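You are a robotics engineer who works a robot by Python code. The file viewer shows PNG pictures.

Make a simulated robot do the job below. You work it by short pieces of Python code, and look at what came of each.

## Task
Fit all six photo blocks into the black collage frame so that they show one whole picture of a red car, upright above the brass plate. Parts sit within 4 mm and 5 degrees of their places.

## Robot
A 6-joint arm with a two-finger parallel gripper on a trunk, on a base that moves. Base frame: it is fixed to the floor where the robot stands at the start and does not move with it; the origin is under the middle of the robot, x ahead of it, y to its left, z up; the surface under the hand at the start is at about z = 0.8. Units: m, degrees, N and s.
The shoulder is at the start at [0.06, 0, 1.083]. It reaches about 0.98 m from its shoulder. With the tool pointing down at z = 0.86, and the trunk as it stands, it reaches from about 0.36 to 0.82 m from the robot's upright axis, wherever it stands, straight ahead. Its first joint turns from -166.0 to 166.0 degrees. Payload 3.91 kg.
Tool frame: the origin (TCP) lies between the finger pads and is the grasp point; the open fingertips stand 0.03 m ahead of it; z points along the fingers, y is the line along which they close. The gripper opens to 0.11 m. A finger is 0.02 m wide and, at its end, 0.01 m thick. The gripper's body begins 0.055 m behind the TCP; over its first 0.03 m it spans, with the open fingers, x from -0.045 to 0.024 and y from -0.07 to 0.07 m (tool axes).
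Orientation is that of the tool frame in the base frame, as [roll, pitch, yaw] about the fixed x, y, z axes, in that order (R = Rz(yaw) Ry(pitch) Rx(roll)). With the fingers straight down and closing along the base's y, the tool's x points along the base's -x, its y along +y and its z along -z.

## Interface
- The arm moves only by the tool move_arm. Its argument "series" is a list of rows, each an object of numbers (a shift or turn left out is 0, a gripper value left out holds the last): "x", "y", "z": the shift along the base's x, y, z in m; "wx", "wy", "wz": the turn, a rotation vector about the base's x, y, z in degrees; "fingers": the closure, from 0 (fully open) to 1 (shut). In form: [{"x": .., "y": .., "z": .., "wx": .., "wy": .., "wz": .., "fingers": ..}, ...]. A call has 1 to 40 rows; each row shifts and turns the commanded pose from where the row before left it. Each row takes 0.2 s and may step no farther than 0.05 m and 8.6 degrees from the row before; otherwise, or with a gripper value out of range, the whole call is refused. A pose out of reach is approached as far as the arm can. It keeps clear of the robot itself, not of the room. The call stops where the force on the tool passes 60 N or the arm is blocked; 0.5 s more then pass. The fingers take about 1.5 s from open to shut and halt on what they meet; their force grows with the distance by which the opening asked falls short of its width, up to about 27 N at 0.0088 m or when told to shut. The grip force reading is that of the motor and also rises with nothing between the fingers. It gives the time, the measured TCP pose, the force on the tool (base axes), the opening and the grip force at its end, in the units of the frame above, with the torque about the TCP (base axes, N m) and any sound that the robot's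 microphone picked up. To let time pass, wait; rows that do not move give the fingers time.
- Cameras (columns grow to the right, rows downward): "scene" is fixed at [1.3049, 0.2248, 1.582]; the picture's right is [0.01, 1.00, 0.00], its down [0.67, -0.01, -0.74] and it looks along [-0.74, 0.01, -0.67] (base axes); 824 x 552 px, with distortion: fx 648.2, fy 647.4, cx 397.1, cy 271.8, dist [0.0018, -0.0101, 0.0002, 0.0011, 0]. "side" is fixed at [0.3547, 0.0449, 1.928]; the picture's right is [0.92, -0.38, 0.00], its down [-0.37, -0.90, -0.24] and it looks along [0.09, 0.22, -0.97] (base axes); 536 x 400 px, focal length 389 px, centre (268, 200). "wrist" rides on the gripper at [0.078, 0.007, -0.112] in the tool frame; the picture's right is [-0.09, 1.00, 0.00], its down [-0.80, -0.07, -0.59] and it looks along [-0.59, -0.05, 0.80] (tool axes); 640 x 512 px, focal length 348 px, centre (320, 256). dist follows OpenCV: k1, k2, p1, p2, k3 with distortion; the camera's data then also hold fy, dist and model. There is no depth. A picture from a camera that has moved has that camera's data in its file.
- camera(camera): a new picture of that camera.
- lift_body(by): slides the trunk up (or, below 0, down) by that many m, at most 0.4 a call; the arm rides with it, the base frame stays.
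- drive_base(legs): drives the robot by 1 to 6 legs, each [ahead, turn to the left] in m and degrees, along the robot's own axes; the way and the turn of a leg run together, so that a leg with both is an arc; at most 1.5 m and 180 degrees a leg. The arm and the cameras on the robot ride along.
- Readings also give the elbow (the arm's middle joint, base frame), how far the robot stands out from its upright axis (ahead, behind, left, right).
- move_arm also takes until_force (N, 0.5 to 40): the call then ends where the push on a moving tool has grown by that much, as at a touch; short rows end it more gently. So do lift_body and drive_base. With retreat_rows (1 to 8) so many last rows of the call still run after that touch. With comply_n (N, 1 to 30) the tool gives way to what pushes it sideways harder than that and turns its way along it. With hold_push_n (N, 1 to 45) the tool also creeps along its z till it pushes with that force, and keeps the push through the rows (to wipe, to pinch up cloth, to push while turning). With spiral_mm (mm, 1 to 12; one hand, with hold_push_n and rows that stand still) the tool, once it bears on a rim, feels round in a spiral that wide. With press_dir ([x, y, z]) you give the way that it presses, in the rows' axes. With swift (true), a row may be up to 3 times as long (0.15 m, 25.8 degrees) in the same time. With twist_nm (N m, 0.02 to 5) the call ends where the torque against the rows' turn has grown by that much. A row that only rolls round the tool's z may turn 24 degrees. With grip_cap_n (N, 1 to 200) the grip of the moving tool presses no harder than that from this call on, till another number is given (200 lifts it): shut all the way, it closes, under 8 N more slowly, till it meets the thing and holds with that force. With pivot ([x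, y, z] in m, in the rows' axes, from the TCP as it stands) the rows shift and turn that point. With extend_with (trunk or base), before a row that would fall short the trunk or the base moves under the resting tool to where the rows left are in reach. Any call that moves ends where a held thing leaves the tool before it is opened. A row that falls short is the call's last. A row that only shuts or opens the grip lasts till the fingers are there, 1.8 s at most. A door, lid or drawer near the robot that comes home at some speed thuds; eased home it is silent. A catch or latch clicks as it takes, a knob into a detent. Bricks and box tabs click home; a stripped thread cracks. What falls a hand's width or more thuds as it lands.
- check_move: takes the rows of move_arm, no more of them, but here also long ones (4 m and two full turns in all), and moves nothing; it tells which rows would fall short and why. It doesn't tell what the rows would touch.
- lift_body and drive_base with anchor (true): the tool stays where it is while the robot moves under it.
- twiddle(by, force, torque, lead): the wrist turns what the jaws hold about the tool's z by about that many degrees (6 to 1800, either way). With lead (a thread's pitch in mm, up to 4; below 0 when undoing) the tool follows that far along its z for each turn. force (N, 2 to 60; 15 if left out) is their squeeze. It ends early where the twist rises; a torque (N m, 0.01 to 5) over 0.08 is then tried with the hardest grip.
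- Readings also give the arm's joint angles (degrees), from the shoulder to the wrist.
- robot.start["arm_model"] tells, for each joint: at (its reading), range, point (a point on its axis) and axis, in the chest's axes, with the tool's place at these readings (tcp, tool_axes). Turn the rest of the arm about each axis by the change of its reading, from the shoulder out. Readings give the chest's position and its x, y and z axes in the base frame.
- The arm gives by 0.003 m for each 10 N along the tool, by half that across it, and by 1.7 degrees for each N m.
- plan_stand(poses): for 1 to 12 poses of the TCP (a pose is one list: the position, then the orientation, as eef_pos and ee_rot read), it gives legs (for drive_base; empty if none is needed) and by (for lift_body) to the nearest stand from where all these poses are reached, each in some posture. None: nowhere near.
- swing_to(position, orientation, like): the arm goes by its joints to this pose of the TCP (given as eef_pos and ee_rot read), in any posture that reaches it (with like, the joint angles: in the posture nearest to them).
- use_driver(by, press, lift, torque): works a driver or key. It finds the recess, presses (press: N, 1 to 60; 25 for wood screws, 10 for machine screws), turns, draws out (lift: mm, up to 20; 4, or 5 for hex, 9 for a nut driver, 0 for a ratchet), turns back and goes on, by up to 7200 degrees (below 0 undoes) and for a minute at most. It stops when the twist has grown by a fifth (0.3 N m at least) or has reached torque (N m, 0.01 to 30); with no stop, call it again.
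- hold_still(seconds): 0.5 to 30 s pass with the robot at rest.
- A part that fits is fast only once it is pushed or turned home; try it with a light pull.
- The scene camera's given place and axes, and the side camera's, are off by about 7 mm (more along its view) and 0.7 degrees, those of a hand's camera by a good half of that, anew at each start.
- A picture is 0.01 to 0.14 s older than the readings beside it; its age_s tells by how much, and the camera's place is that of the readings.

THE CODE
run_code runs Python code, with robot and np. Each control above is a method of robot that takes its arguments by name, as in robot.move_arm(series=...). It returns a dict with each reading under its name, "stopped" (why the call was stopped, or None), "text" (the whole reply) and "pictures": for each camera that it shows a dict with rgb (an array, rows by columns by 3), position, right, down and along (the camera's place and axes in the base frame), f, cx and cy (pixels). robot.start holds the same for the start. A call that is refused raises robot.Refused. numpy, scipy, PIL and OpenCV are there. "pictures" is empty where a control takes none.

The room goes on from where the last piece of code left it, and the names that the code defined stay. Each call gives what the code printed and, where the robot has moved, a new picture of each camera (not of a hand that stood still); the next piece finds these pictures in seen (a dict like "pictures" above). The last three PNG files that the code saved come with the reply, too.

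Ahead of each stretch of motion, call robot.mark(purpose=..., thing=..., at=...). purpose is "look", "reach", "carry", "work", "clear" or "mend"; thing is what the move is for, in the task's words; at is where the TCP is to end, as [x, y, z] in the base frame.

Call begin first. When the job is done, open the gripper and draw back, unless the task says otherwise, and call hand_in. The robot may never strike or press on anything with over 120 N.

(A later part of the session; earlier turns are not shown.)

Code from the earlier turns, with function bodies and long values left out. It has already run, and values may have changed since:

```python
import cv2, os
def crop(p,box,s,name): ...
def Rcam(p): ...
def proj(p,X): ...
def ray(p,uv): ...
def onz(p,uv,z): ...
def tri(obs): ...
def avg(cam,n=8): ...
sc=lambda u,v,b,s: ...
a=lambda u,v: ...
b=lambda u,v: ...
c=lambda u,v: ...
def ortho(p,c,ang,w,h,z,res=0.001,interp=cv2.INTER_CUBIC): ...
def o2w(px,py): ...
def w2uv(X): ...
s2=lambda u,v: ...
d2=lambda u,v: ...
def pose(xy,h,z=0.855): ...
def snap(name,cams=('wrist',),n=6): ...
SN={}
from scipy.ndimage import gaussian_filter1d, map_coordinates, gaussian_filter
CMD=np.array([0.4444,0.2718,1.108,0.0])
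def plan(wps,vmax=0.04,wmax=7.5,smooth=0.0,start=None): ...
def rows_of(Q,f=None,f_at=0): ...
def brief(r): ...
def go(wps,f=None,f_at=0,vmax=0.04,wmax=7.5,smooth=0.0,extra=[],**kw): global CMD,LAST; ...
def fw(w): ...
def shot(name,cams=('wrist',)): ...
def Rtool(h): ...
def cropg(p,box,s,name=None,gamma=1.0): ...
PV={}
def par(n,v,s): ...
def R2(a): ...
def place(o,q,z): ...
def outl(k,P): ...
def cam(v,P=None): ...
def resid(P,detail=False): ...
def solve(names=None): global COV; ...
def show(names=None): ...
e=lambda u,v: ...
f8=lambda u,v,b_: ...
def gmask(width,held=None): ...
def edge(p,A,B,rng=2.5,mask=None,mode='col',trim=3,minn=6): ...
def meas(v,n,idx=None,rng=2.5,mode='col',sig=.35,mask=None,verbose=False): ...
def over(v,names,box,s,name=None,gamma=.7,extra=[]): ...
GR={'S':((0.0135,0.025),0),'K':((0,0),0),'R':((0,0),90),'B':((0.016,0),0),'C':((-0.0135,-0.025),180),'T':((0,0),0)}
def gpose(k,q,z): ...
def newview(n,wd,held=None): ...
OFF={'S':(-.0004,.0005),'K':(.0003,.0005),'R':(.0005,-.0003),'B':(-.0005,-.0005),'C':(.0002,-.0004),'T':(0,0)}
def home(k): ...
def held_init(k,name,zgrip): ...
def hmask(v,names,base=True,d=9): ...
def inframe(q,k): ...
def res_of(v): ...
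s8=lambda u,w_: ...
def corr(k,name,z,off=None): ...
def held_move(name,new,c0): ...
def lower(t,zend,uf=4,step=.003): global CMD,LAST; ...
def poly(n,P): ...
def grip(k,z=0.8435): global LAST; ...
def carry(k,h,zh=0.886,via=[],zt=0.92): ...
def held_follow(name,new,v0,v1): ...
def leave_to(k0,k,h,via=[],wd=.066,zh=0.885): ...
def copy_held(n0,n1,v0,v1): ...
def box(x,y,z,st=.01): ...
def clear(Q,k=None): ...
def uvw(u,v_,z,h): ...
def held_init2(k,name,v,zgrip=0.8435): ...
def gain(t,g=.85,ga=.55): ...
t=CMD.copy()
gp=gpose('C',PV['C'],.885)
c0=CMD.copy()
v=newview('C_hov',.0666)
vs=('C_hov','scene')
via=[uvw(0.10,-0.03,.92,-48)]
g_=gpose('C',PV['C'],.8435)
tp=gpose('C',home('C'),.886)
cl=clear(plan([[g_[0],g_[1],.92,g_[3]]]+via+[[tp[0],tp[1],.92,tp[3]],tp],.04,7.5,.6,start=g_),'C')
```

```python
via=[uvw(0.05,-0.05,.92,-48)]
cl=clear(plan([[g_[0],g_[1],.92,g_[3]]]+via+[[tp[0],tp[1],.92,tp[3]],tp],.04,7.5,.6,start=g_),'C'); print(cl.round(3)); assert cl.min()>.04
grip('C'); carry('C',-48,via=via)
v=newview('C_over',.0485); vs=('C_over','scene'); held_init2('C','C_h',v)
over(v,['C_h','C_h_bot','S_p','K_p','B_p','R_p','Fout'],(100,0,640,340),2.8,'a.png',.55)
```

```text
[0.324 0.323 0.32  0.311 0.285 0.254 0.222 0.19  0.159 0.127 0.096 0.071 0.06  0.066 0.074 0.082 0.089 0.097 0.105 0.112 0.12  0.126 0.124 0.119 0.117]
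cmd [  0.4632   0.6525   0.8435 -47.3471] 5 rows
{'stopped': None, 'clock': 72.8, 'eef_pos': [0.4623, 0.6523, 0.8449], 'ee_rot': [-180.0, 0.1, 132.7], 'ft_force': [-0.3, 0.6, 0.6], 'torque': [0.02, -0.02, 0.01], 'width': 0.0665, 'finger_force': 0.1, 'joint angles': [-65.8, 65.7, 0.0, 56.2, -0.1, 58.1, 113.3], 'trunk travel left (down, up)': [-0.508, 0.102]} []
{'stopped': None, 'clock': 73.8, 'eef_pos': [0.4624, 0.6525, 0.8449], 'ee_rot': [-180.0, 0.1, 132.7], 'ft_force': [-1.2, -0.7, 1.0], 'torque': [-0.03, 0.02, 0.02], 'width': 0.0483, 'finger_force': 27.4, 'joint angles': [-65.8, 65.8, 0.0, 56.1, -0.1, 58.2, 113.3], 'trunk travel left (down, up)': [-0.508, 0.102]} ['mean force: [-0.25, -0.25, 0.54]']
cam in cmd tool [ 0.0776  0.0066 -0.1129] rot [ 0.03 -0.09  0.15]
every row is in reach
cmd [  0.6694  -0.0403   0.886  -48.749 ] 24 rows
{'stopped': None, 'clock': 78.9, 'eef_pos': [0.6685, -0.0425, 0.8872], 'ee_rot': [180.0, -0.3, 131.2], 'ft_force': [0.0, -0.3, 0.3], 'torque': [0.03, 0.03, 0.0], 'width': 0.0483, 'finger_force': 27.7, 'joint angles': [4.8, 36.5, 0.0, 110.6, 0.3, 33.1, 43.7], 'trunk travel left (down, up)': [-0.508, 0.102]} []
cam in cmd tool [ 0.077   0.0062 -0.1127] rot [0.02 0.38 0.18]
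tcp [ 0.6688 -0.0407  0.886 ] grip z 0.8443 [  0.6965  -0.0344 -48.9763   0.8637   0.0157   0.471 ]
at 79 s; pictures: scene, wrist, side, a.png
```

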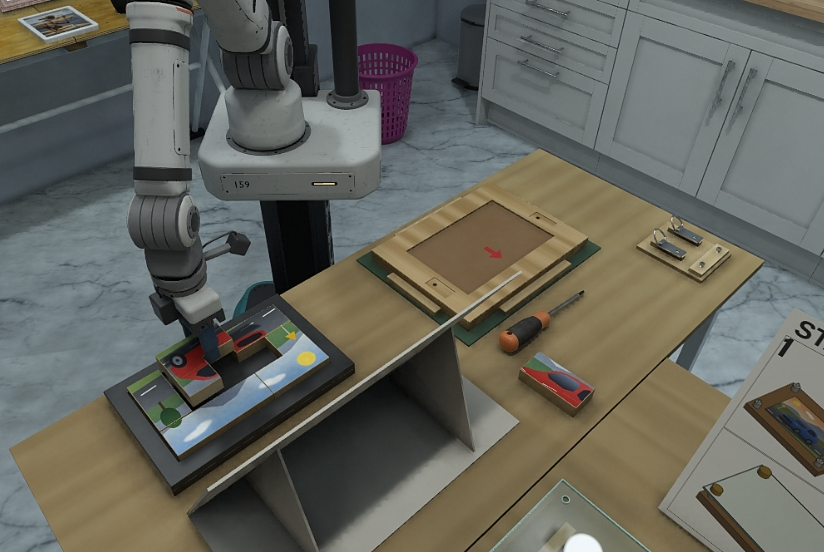

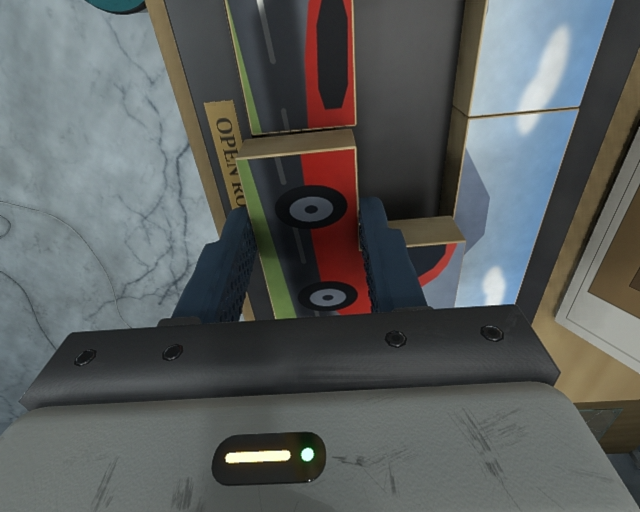

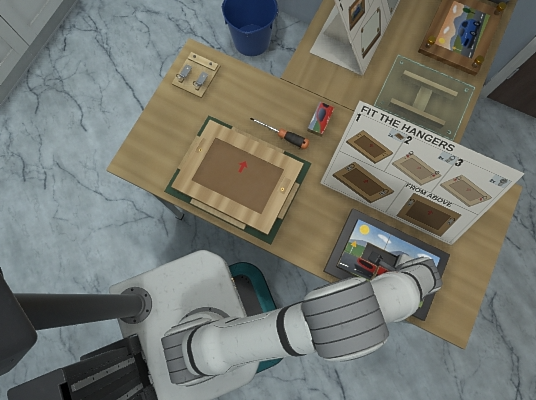

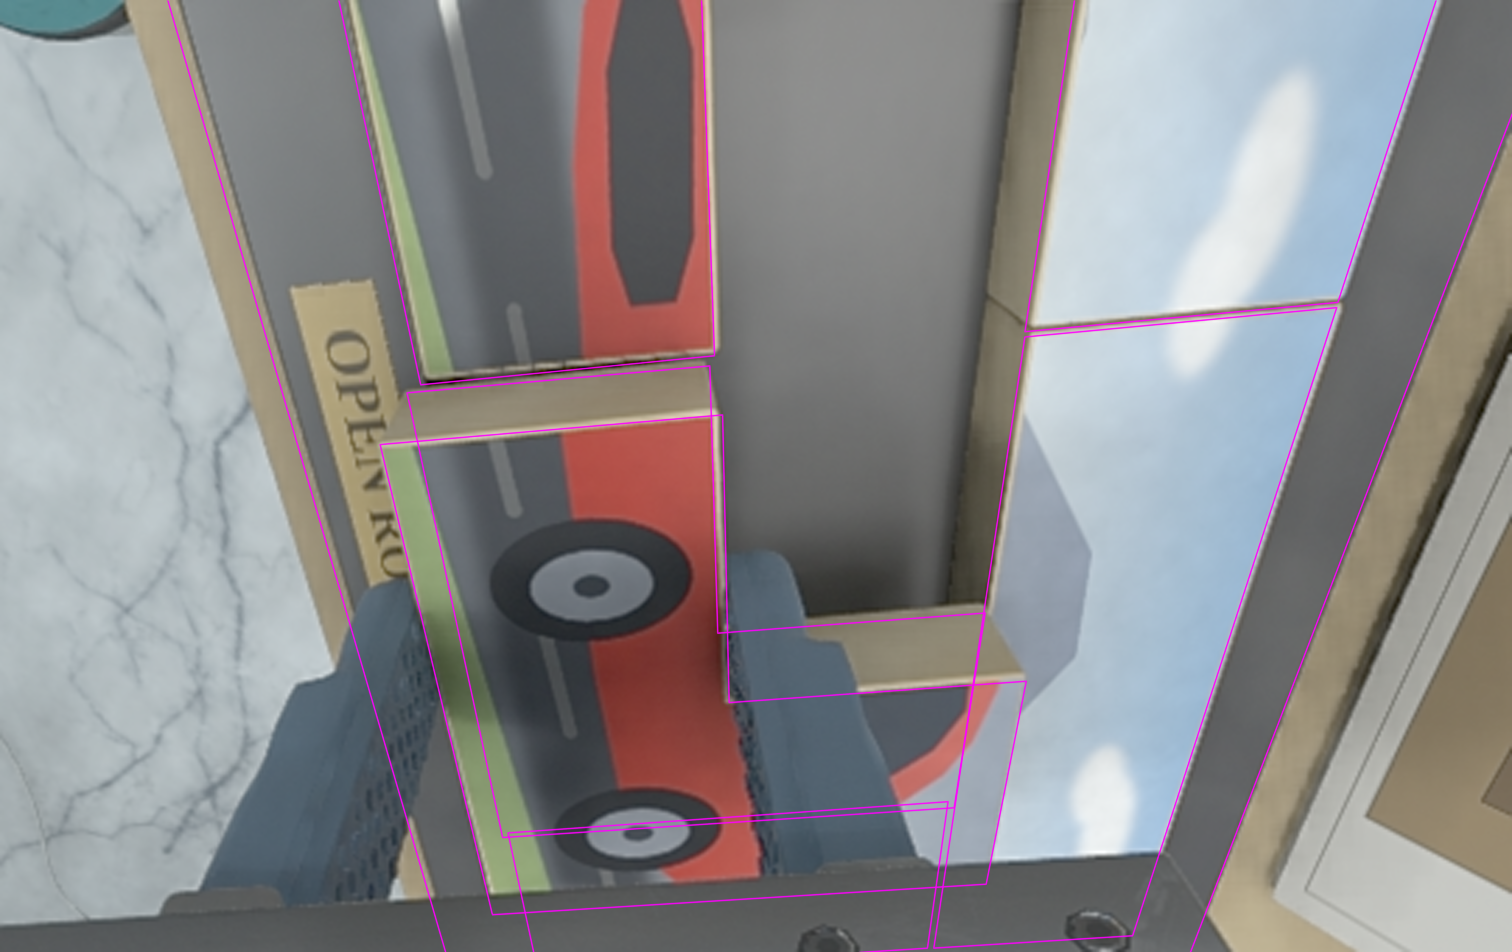

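```python
for rg in (3.5,2):
    meas(v,'C_h',[3,4,5],sig=.6,rng=rg,mode='dn'); meas(v,'C_h',[0],sig=.6,rng=2,mode='dn'); meas(v,'C_h_bot',[3,5],sig=.6,rng=rg,mode='dn'); solve(['C_h'])
    m=hmask(v,['C_h'],d=5)
    meas(v,'S_p',[2,4],sig=.6,rng=rg,mode='dn'); meas(v,'S_p',[3],sig=.6,rng=2.5,mode='dn'); meas(v,'K_p',[0,2],sig=.6,rng=rg,mode='dn',mask=m); meas(v,'K_p',[3],sig=.6,rng=2.5,mode='dn'); meas(v,'B_p',[0,1,2],sig=.6,rng=2.5,mode='dn')
    meas(v,'Fout',[0,2],mode='up',mask=m,rng=rg)
    solve(['C_h','v_C_over','B_p'])
vb=newview('B_down',.0485)
for rg in (3,2):
    meas(vb,'S_p',[1,2,4,5],sig=.6,rng=rg,mode='dn'); meas(vb,'B_p',[0,1,3],sig=.6,rng=rg,mode='dn'); meas(vb,'Fout',[0,2],mode='up',rng=rg); solve(['v_B_down'])
meas(vs,'C_h',[1,2],sig=.5,rng=1.5,mode='dn'); meas(vs,'C_h_bot',[2],sig=.5,rng=1.5,mode='dn')
solve(['C_h','v_C_over','B_p','S_p','K_p','v_B_down','v_B_over','v_B_over2'])
show(['C_h','v_C_over']); res_of(v); res_of(vs); res_of(vb); print(inframe(PV['C_h'],'C'),[inframe(PV[k+'_p'],k).round(2) for k in 'SKRB'])
SN['C_grip']['wrist']['mask']=gmask(.0485)
def slip(n0,v0,v1):
    p0=cam(v0);p1=cam(v1); m=np.zeros((512,640),np.uint8); cv2.fillPoly(m,[proj(p0,poly(n0,PV)).round().astype(np.int32)],1); m=cv2.erode(m,np.ones((9,9),np.uint8))&(1-p0['mask'])
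    f=lambda p:(lambda g:(g-gaussian_filter(g,2)).astype(np.float32))(np.log(p['fl'].mean(2)+5))
    cc,Wp=cv2.findTransformECC(f(p0),f(p1),np.eye(2,3,dtype=np.float32),cv2.MOTION_TRANSLATION,(3,50,1e-5),m,1); print('slip px',Wp[:,2].round(2),round(cc,2))
slip('C_h',v,('C_grip','wrist'))
over(v,['C_h','C_h_bot','S_p','K_p','B_p','Fout'],(150,0,640,340),3,'a.png',.55)
over(vs,['C_h','C_h_bot','K_p','R_p','B_p'],(120,310,290,440),8,'c.png',.6)
```

```text
cost 226.5 n 828
cost 233.7 n 850
cost 228.1 n 850
cost 234.1 n 850
cost 234.6 n 868
cost 234.6 n 868
cost 251.5 n 874
C_h [  0.6954  -0.0348 -48.2286   0.8637  -0.0017   0.5452] +- [0.0002 0.0003 0.2032 0.0004 0.1841 0.1828]
v_C_over [-0.0008  0.0006 -0.0002 -0.0594 -0.0484 -0.0433] +- [0.0002 0.0002 0.0002 0.0658 0.0577 0.0598]
[('C_h', 'e3', [0.2, 0.3]), ('C_h', 'e4', [-0.1, -0.1]), ('C_h', 'e5', [0.1, 0.2]), ('C_h', 'e0', [0.0, -0.2]), ('C_h_bot', 'e3', [-0.4, -0.3]), ('C_h_bot', 'e5', [-0.2, -0.1]), ('S_p', 'e2', [-0.0, -0.0]), ('S_p', 'e4', [0.3, 0.2]), ('S_p', 'e3', [0.3, 0.1]), ('K_p', 'e0', [-0.0, -0.1]), ('K_p', 'e2', [0.1, -0.1]), ('K_p', 'e3', [0.1, -0.0]), ('B_p', 'e0', [0.4, 0.2]), ('B_p', 'e1', [-0.1, -0.1]), ('B_p', 'e2', [0.1, 0.0]), ('Fout', 'e0', [0.1, 0.0]), ('Fout', 'e2', [0.1, -0.2])]
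[('C_h', 'e1', [-0.2, -0.0]), ('C_h', 'e2', [0.1, 0.0]), ('C_h_bot', 'e2', [-0.1, -0.0])]
[('S_p', 'e1', [0.1, -0.0]), ('S_p', 'e2', [0.2, 0.0]), ('S_p', 'e4', [0.3, 0.2]), ('S_p', 'e5', [0.3, -0.1]), ('B_p', 'e0', [-0.1, -0.5]), ('B_p', 'e1', [-0.1, 0.0]), ('B_p', 'e3', [-0.1, -0.2]), ('Fout', 'e0', [0.1, -0.1]), ('Fout', 'e2', [-0.0, -0.3])]
[-1.96999016 -1.028764    0.52034013] [array([ 0.41,  0.46, -0.01]), array([-0.02,  0.56,  0.01]), array([-0.11,  0.19,  0.14]), array([-0.36,  1.23, -0.05])]
slip px [ 0.02 -0.03] 0.98
at 79 s; pictures: a.png, c.png
```

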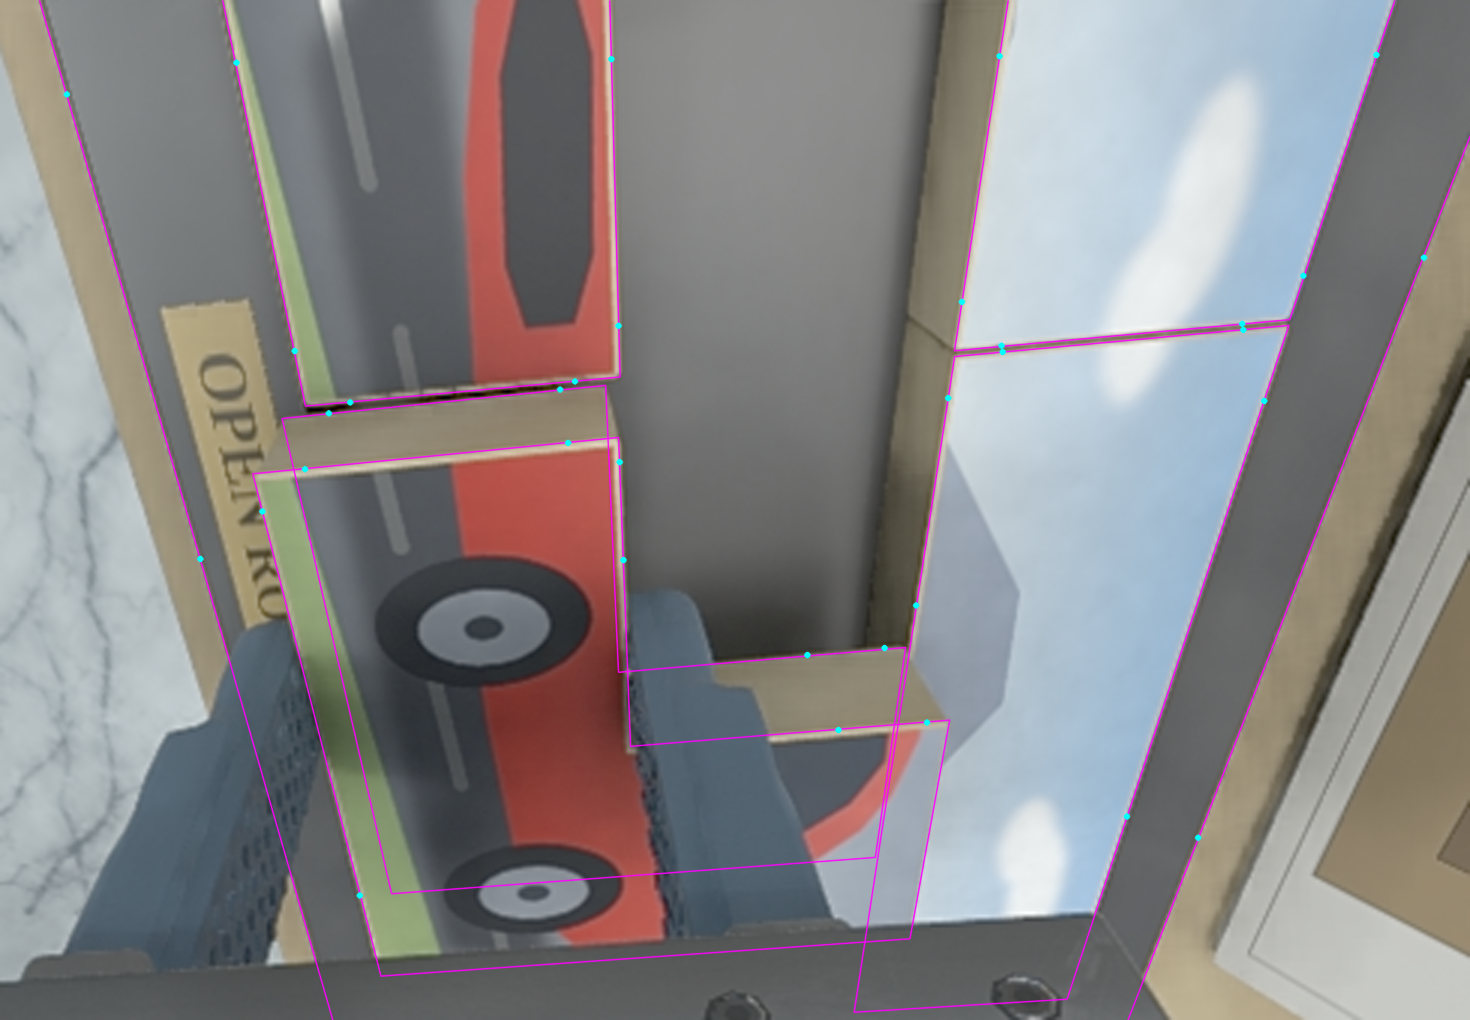

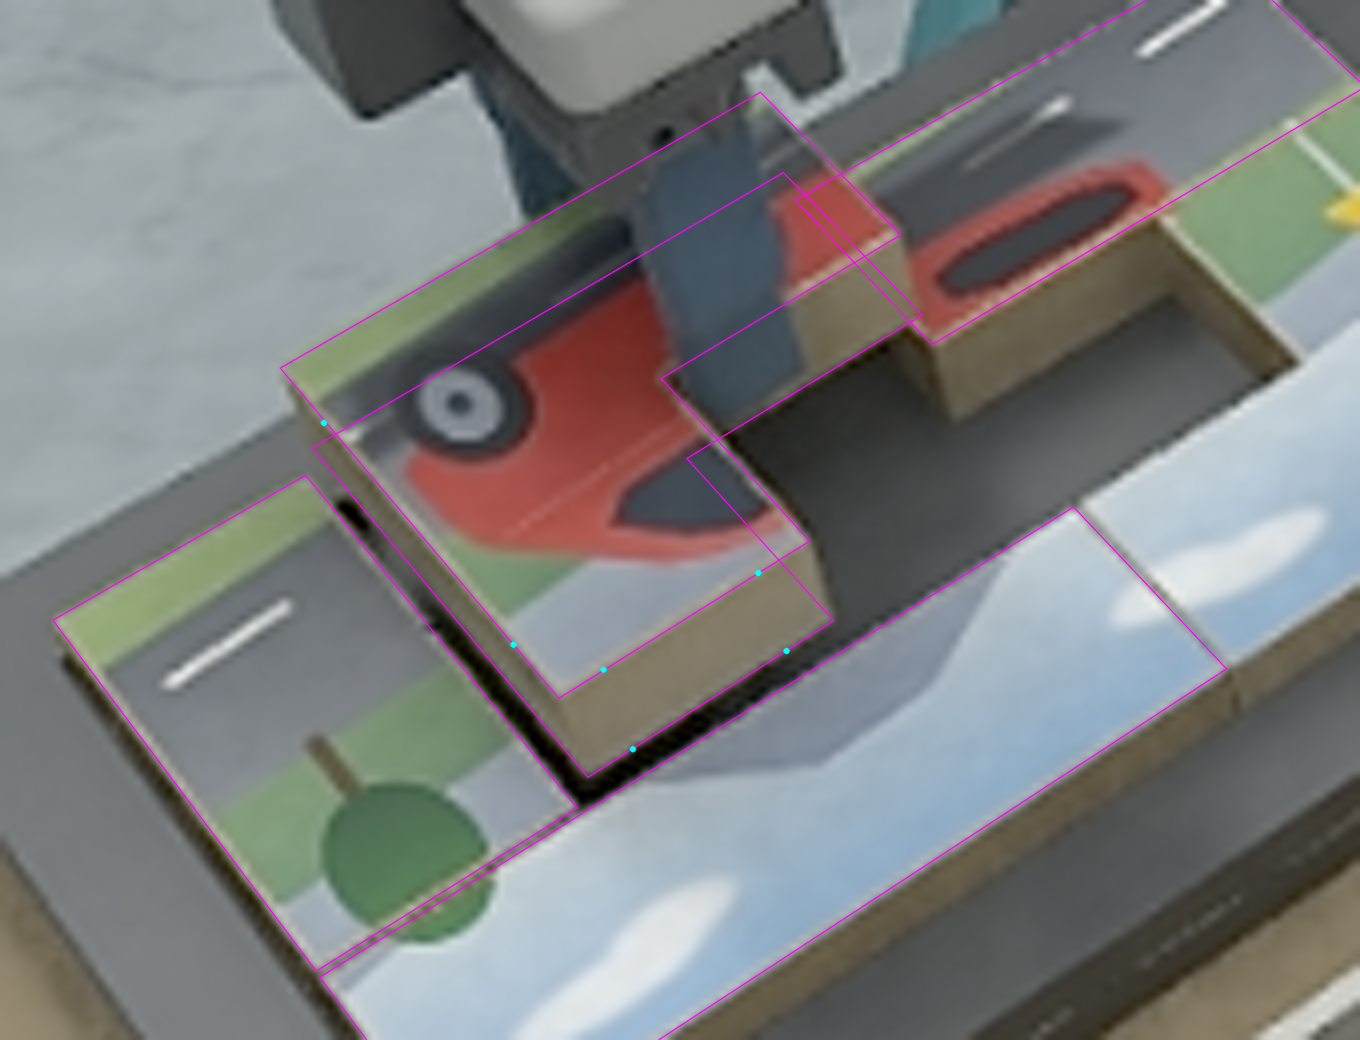

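```python
def remeasC(name,hn0,hn1,v0):
    shot(name,('wrist','scene')); v=newview(name,.0485); held_follow(hn0,hn1,v0,v); copy_held(hn0,hn1,v0,v)
    for rg in (4,2):
        m=hmask(v,[hn1],d=5)
        meas(v,'S_p',[2,3,4],sig=.6,rng=rg,mode='dn'); meas(v,'K_p',[0,2,3],sig=.6,rng=rg,mode='dn',mask=m); meas(v,'B_p',[2],sig=.6,rng=rg,mode='dn',mask=m); meas(v,'Fout',[0,2],mode='up',mask=m,rng=rg)
        if rg<3: meas(v,'B_p',[0,1],sig=.6,rng=1.5,mode='dn')
        solve([hn1,'v_'+name])
    show([hn1]); res_of(v); print(inframe(PV[hn1],'C')); return v
go([gain(corr('C','C_h',0.883,(.0001,.0002)),.9,.6)],vmax=.006)
v=remeasC('C_over2','C_h','C_h2',v)
over(v,['C_h2','C_h2_bot','S_p','K_p','B_p'],(200,60,520,300),4,'a.png',.55);
```

```text
correction mm (frame axes) [1.86 1.35] -0.52
cmd [  0.6714  -0.0407   0.883  -49.0612] 3 rows
{'stopped': None, 'clock': 79.8, 'eef_pos': [0.6708, -0.0419, 0.8845], 'ee_rot': [179.9, -0.3, 130.7], 'ft_force': [-0.3, 0.1, -0.9], 'torque': [0.02, 0.02, 0.01], 'width': 0.0483, 'finger_force': 26.6, 'joint angles': [4.8, 37.0, 0.0, 110.1, 0.4, 33.1, 44.1], 'trunk travel left (down, up)': [-0.508, 0.102]} []
cam in cmd tool [ 0.0775  0.0067 -0.115 ] rot [0.01 0.25 0.24]
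slip px [ 0.02 -0.  ] 1.0
cost 244.0 n 904
cost 244.5 n 908
C_h2 [  0.6979  -0.0346 -48.5705   0.8621  -0.0101   0.561 ] +- [0.0002 0.0003 0.218  0.0005 0.1441 0.1432]
[('C_h2', 'e3', [0.1, 0.1]), ('C_h2', 'e4', [0.2, 0.1]), ('C_h2', 'e5', [0.2, 0.1]), ('C_h2', 'e0', [0.5, -0.2]), ('C_h2_bot', 'e3', [-0.4, -0.3]), ('C_h2_bot', 'e5', [0.1, -0.1]), ('S_p', 'e2', [0.0, -0.1]), ('S_p', 'e3', [0.3, 0.2]), ('S_p', 'e4', [0.1, 0.2]), ('K_p', 'e0', [0.0, 0.0]), ('K_p', 'e2', [-0.2, -0.2]), ('K_p', 'e3', [-0.1, -0.1]), ('B_p', 'e2', [0.1, 0.2]), ('Fout', 'e0', [-0.1, -0.1]), ('Fout', 'e2', [-0.2, -0.3]), ('B_p', 'e0', [0.2, -0.0]), ('B_p', 'e1', [-0.2, -0.2])]
[-0.47196213  0.98804367  0.17852842]
at 80 s; pictures: scene, wrist, side, a.png
```

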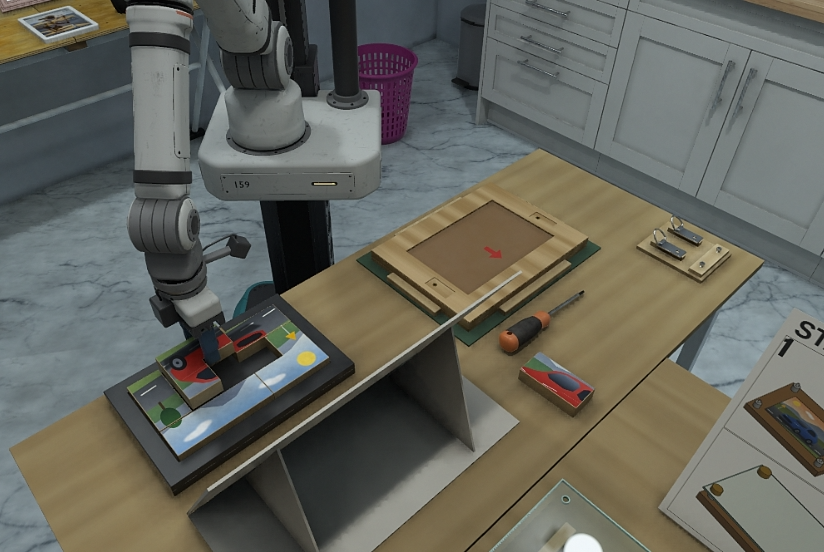

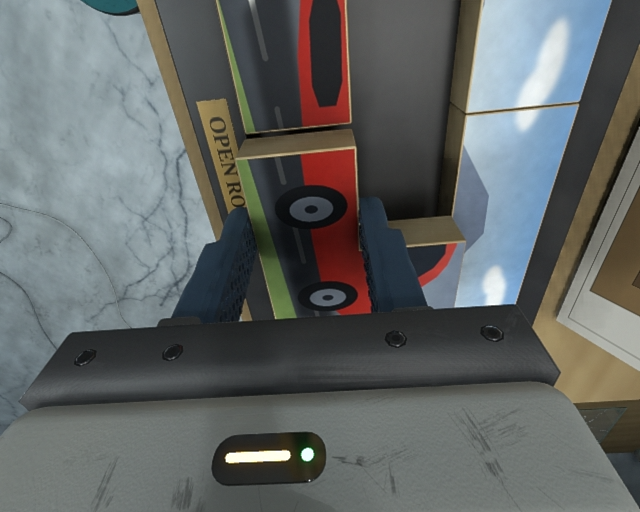

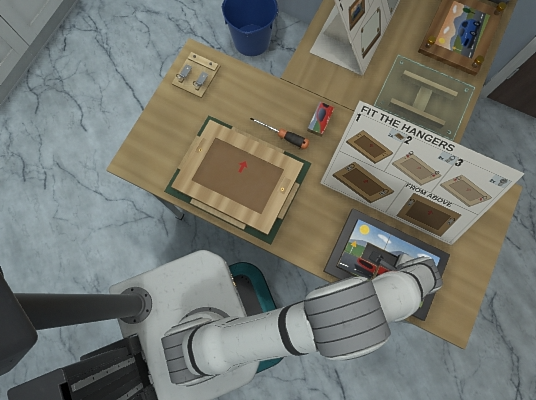

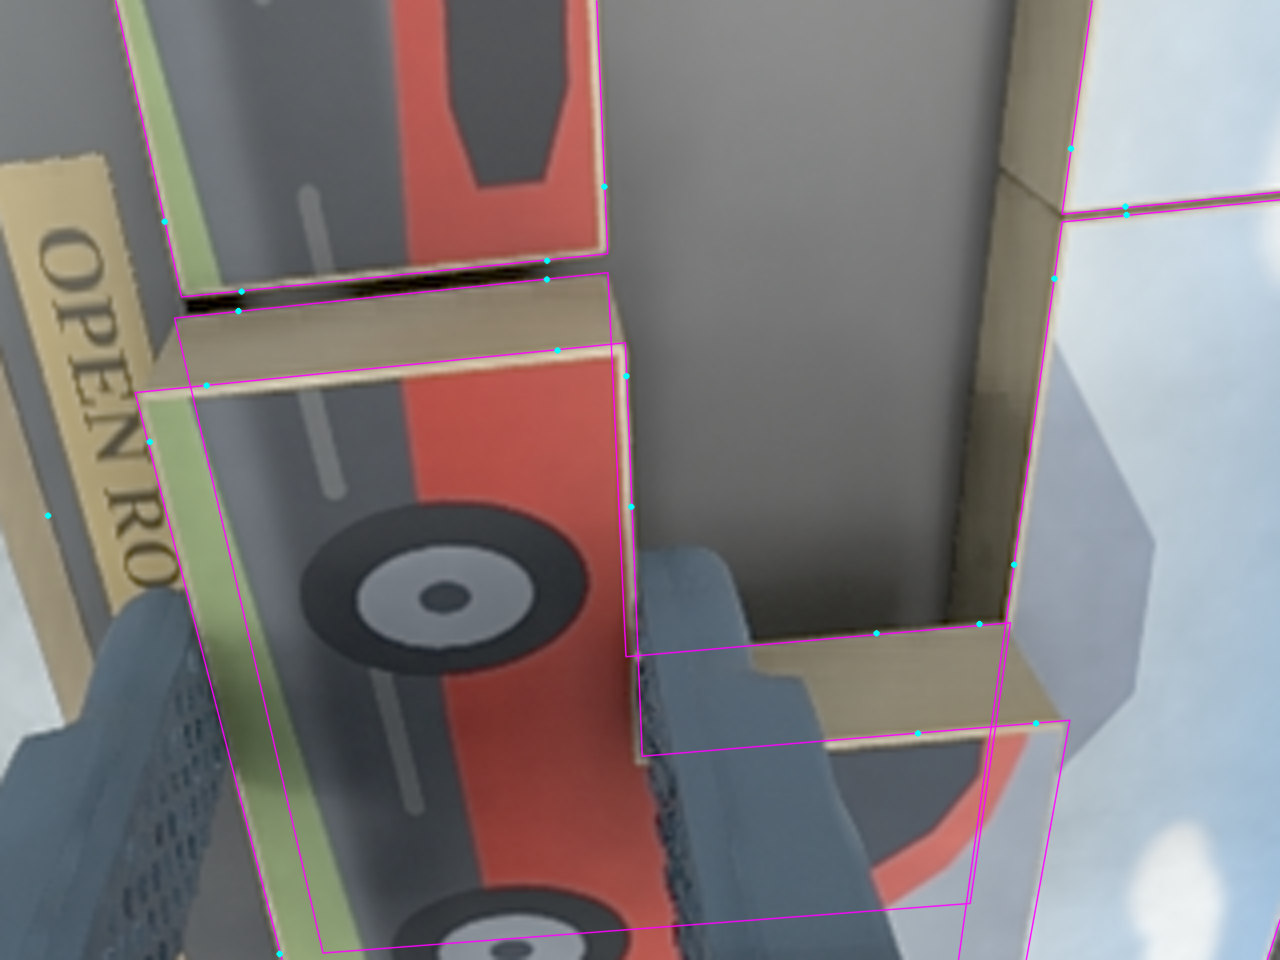

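```python
r=lower(gain(corr('C','C_h2',0.8815,(.0002,.0002)),.9,.6),0.8695,uf=3)
v=remeasC('C_over3','C_h2','C_h3',v)
```

```text
correction mm (frame axes) [ 0.6  -0.75] -0.18
cmd [  0.6712  -0.0416   0.8695 -49.1683]
{'stopped': None, 'clock': 81.1, 'eef_pos': [0.6722, -0.0423, 0.8707], 'ee_rot': [179.9, -0.3, 130.7], 'ft_force': [-0.7, 0.1, 0.0], 'torque': [-0.01, 0.04, 0.02], 'width': 0.0483, 'finger_force': 26.6, 'joint angles': [4.9, 38.6, 0.0, 110.1, 0.4, 31.6, 44.1], 'trunk travel left (down, up)': [-0.508, 0.102]} []
cam in cmd tool [ 0.0768  0.0053 -0.1136] rot [0.08 0.24 0.26]
slip px [-0.  0.] 1.0
cost 245.2 n 938
cost 245.5 n 942
C_h3 [  0.6982  -0.0355 -48.6825   0.8481  -0.0155   0.5802] +- [0.0002 0.0003 0.2159 0.0005 0.144  0.1431]
[('C_h3', 'e3', [0.1, 0.1]), ('C_h3', 'e4', [0.1, 0.1]), ('C_h3', 'e5', [0.2, 0.1]), ('C_h3', 'e0', [0.4, -0.2]), ('C_h3_bot', 'e3', [-0.4, -0.3]), ('C_h3_bot', 'e5', [0.0, -0.1]), ('S_p', 'e2', [-0.2, -0.3]), ('S_p', 'e3', [0.1, -0.1]), ('S_p', 'e4', [0.3, 0.3]), ('K_p', 'e0', [-0.2, -0.1]), ('K_p', 'e2', [-0.1, -0.1]), ('K_p', 'e3', [0.1, -0.1]), ('B_p', 'e2', [0.2, 0.4]), ('Fout', 'e0', [0.1, -0.1]), ('Fout', 'e2', [-0.1, -0.4]), ('B_p', 'e0', [0.2, -0.1]), ('B_p', 'e1', [0.1, -0.1])]
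[0.39961387 0.65727233 0.06652744]
at 81 s; pictures: scene, wrist, side
```

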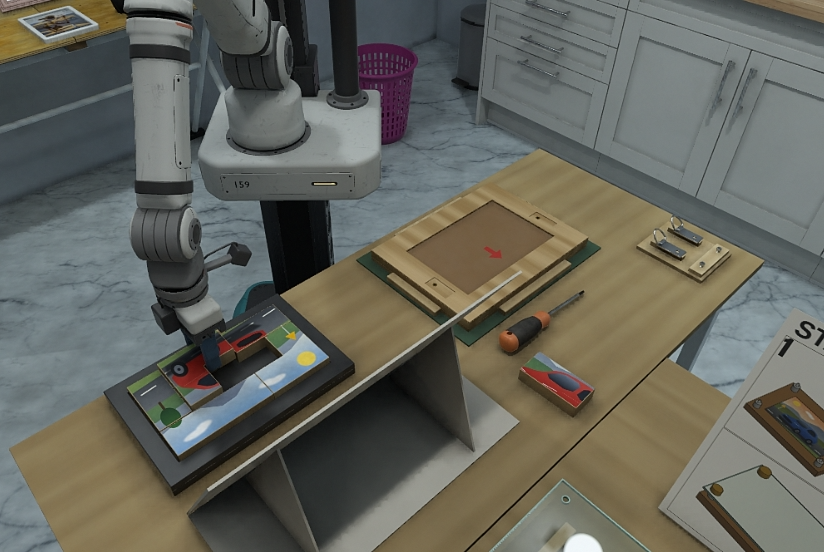

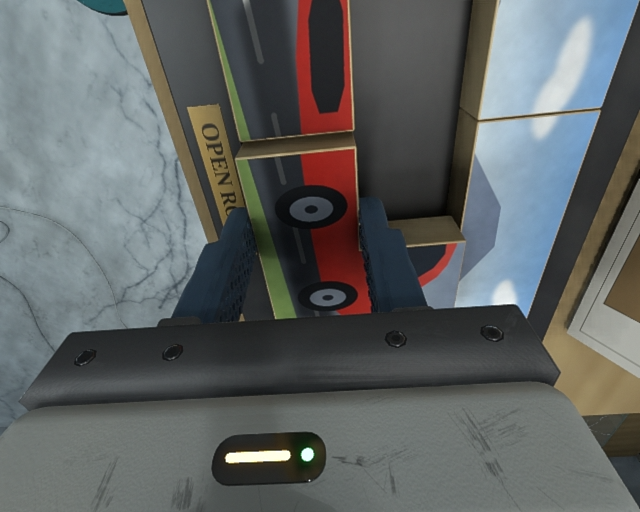

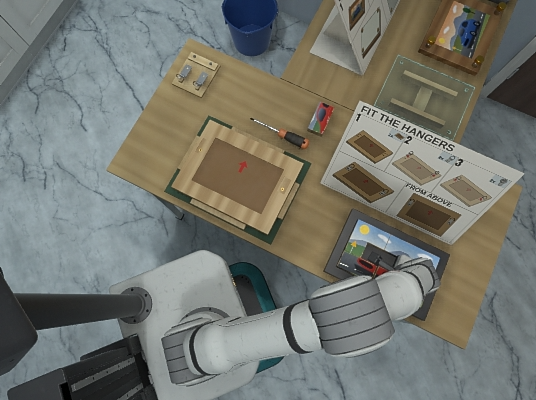

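```python
r=lower(gain(corr('C','C_h3',0.8675,(.0003,.0000)),1,0),0.8555); shot('C_down',('wrist','scene'));
```

```text
correction mm (frame axes) [-0.13 -0.64] -0.07
cmd [  0.6707  -0.0419   0.8555 -49.1683]
{'stopped': None, 'clock': 82.5, 'eef_pos': [0.6713, -0.0421, 0.8585], 'ee_rot': [179.9, -0.2, 130.7], 'ft_force': [-0.4, 1.3, 1.8], 'torque': [-0.13, -0.09, 0.0], 'width': 0.0483, 'finger_force': 26.1, 'joint angles': [4.8, 39.9, 0.0, 110.1, 0.3, 30.0, 44.2], 'trunk travel left (down, up)': [-0.508, 0.102]} []
cam in cmd tool [ 0.078   0.0075 -0.1156] rot [-0.08  0.22  0.2 ]
at 83 s; pictures: scene, wrist, side
```

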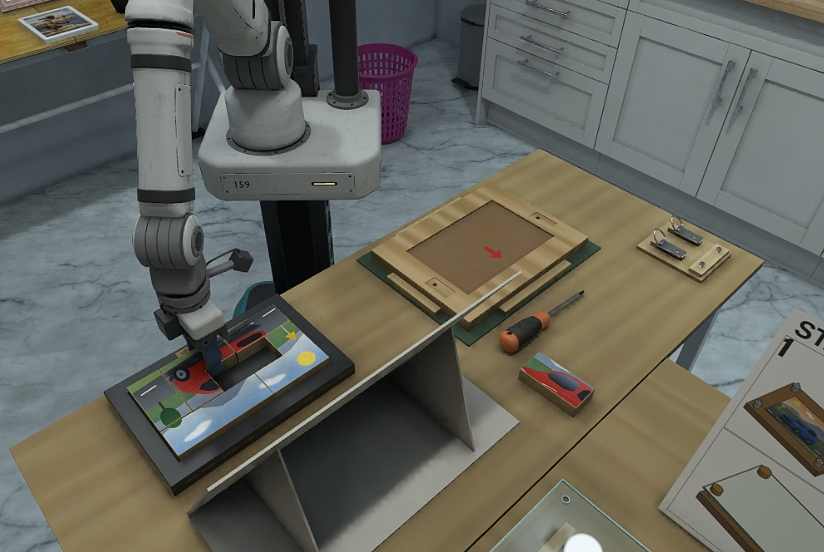

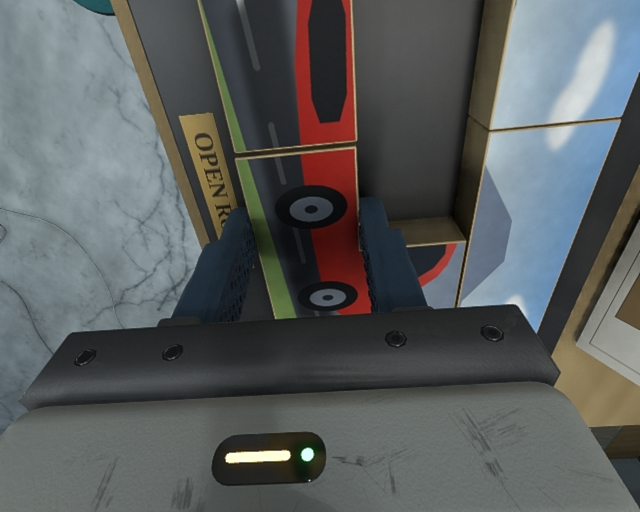

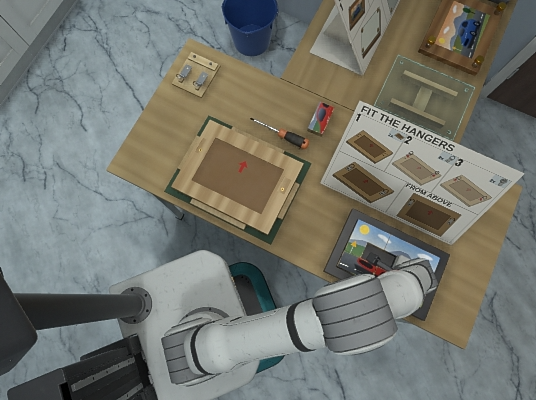

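```python
v=newview('C_down',.0485); par('C_p',home('C'),[.005,.005,2])
for rg in (4,2):
    m=hmask(v,['C_p'],d=5)
    meas(v,'S_p',[2,3,4],sig=.6,rng=rg,mode='dn'); meas(v,'K_p',[0,2,3],sig=.6,rng=rg,mode='dn',mask=m); meas(v,'B_p',[2],sig=.6,rng=rg,mode='dn',mask=m); meas(v,'Fout',[0,2],mode='up',mask=m,rng=rg)
    if rg<3: meas(v,'B_p',[0,1],sig=.6,rng=1.5,mode='dn'); meas(v,'C_p',[0,3,4,5],sig=.6,rng=2.5,mode='dn')
    solve(['C_p','v_C_down'])
res_of(v); d=inframe(PV['C_p'],'C'); print(d); assert np.abs(d).max()<1.5
via=[uvw(0.02,-0.02,.925,25)]
gp=gpose('T',PV['T'],.885); c0=CMD.copy(); cl=clear(plan([[c0[0],c0[1],0.925,c0[3]]]+via+[[gp[0],gp[1],0.92,gp[3]],gp],.045,8.2,.6)); print(cl.round(3)); assert cl.min()>.03
leave_to('C','T',43,via=via)
v=newview('T_hov',.0666); vs=('T_hov','scene')
for rg in (5,2.5):
    meas(v,'T',sig=.6,rng=rg); solve(['T','v_T_hov'])
res_of(v); over(v,['T','T_bot'],(0,0,640,340),2.4,'a.png',.7); print(gpose('T',PV['T'],0.8435)-CMD)
over(vs,['C_p','K_p','R_p','B_p','S_p'],(110,295,340,465),6,'c.png',.6);
```

```text
cost 246.3 n 960
cost 246.8 n 972
[('S_p', 'e2', [-0.2, -0.2]), ('S_p', 'e3', [0.2, -0.0]), ('S_p', 'e4', [0.2, 0.3]), ('K_p', 'e0', [0.0, -0.1]), ('K_p', 'e2', [-0.1, -0.2]), ('K_p', 'e3', [-0.1, -0.2]), ('B_p', 'e2', [0.2, 0.3]), ('Fout', 'e0', [0.1, -0.0]), ('Fout', 'e2', [-0.1, -0.4]), ('B_p', 'e0', [0.4, -0.0]), ('B_p', 'e1', [0.0, -0.1]), ('C_p', 'e0', [-0.1, -0.1]), ('C_p', 'e3', [-0.1, -0.0]), ('C_p', 'e4', [-0.2, -0.1]), ('C_p', 'e5', [0.1, -0.0])]
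[0.21563948 0.53263038 0.05675582]
[0.137 0.14  0.148 0.156 0.149 0.139 0.13  0.122 0.114 0.109 0.122 0.129 0.115 0.085 0.055 0.037 0.031 0.029 0.039 0.042 0.042]
Traceback (most recent call last):
  File "code42", line 10, in <module>
    gp=gpose('T',PV['T'],.885); c0=CMD.copy(); cl=clear(plan([[c0[0],c0[1],0.925,c0[3]]]+via+[[gp[0],gp[1],0.92,gp[3]],gp],.045,8.2,.6)); print(cl.round(3)); assert cl.min()>.03
                                                                                                                                                                     ^^^^^^^^^^^^
AssertionError
at 83 s; pictures: none, as the robot has not moved
```

```python
via=[uvw(0.03,-0.01,.925,25),uvw(0.025,0.17,.92,43.5)]
cl=clear(plan([[c0[0],c0[1],0.925,c0[3]]]+via+[[gp[0],gp[1],0.92,gp[3]],gp],.045,8.2,.6)); print(cl.round(3)); assert cl.min()>.03
leave_to('C','T',43,via=via)
v=newview('T_hov',.0666); vs=('T_hov','scene')
for rg in (5,2.5):
    meas(v,'T',sig=.6,rng=rg); solve(['T','v_T_hov'])
res_of(v); over(v,['T','T_bot'],(0,0,640,340),2.4,'a.png',.7); print(gpose('T',PV['T'],0.8435)-CMD)
over(vs,['C_p','K_p','R_p','B_p','S_p'],(110,295,340,465),6,'c.png',.6);
```

```text
[0.137 0.14  0.148 0.156 0.148 0.137 0.127 0.118 0.11  0.103 0.11  0.118 0.106 0.079 0.055 0.043 0.042 0.034 0.04  0.042 0.042]
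every row is in reach
{'stopped': None, 'clock': 83.3, 'eef_pos': [0.6715, -0.0426, 0.8577], 'ee_rot': [180.0, 0.0, 130.8], 'ft_force': [0.9, 0.6, 0.1], 'torque': [0.0, 0.01, -0.01], 'width': 0.0666, 'finger_force': 0.0, 'joint angles': [4.8, 40.1, 0.0, 110.2, 0.0, 29.7, 44.5], 'trunk travel left (down, up)': [-0.508, 0.102]} ['mean force: [-0.35, 0.04, 0.51]']
cmd [ 0.709   0.4777  0.885  43.5571] 20 rows
{'stopped': None, 'clock': 87.7, 'eef_pos': [0.7092, 0.476, 0.8865], 'ee_rot': [180.0, -0.2, -136.6], 'ft_force': [0.2, -0.7, -0.8], 'torque': [0.0, -0.02, 0.0], 'width': 0.0666, 'finger_force': 0.1, 'joint angles': [-41.5, 63.5, 0.0, 53.9, -0.1, 62.9, -1.9], 'trunk travel left (down, up)': [-0.508, 0.102]} []
cam in cmd tool [ 0.0788  0.0051 -0.1134] rot [0.17 0.23 0.3 ]
cost 246.9 n 980
cost 246.5 n 980
[('T', 'e0', [0.5, 0.4]), ('T', 'e1', [0.3, 0.1]), ('T', 'e2', [0.6, 0.7]), ('T', 'e3', [0.2, -0.0])]
[ 0.00008326 -0.00006547 -0.0415      0.01202042]
at 88 s; pictures: scene, wrist, side, a.png, c.png
```

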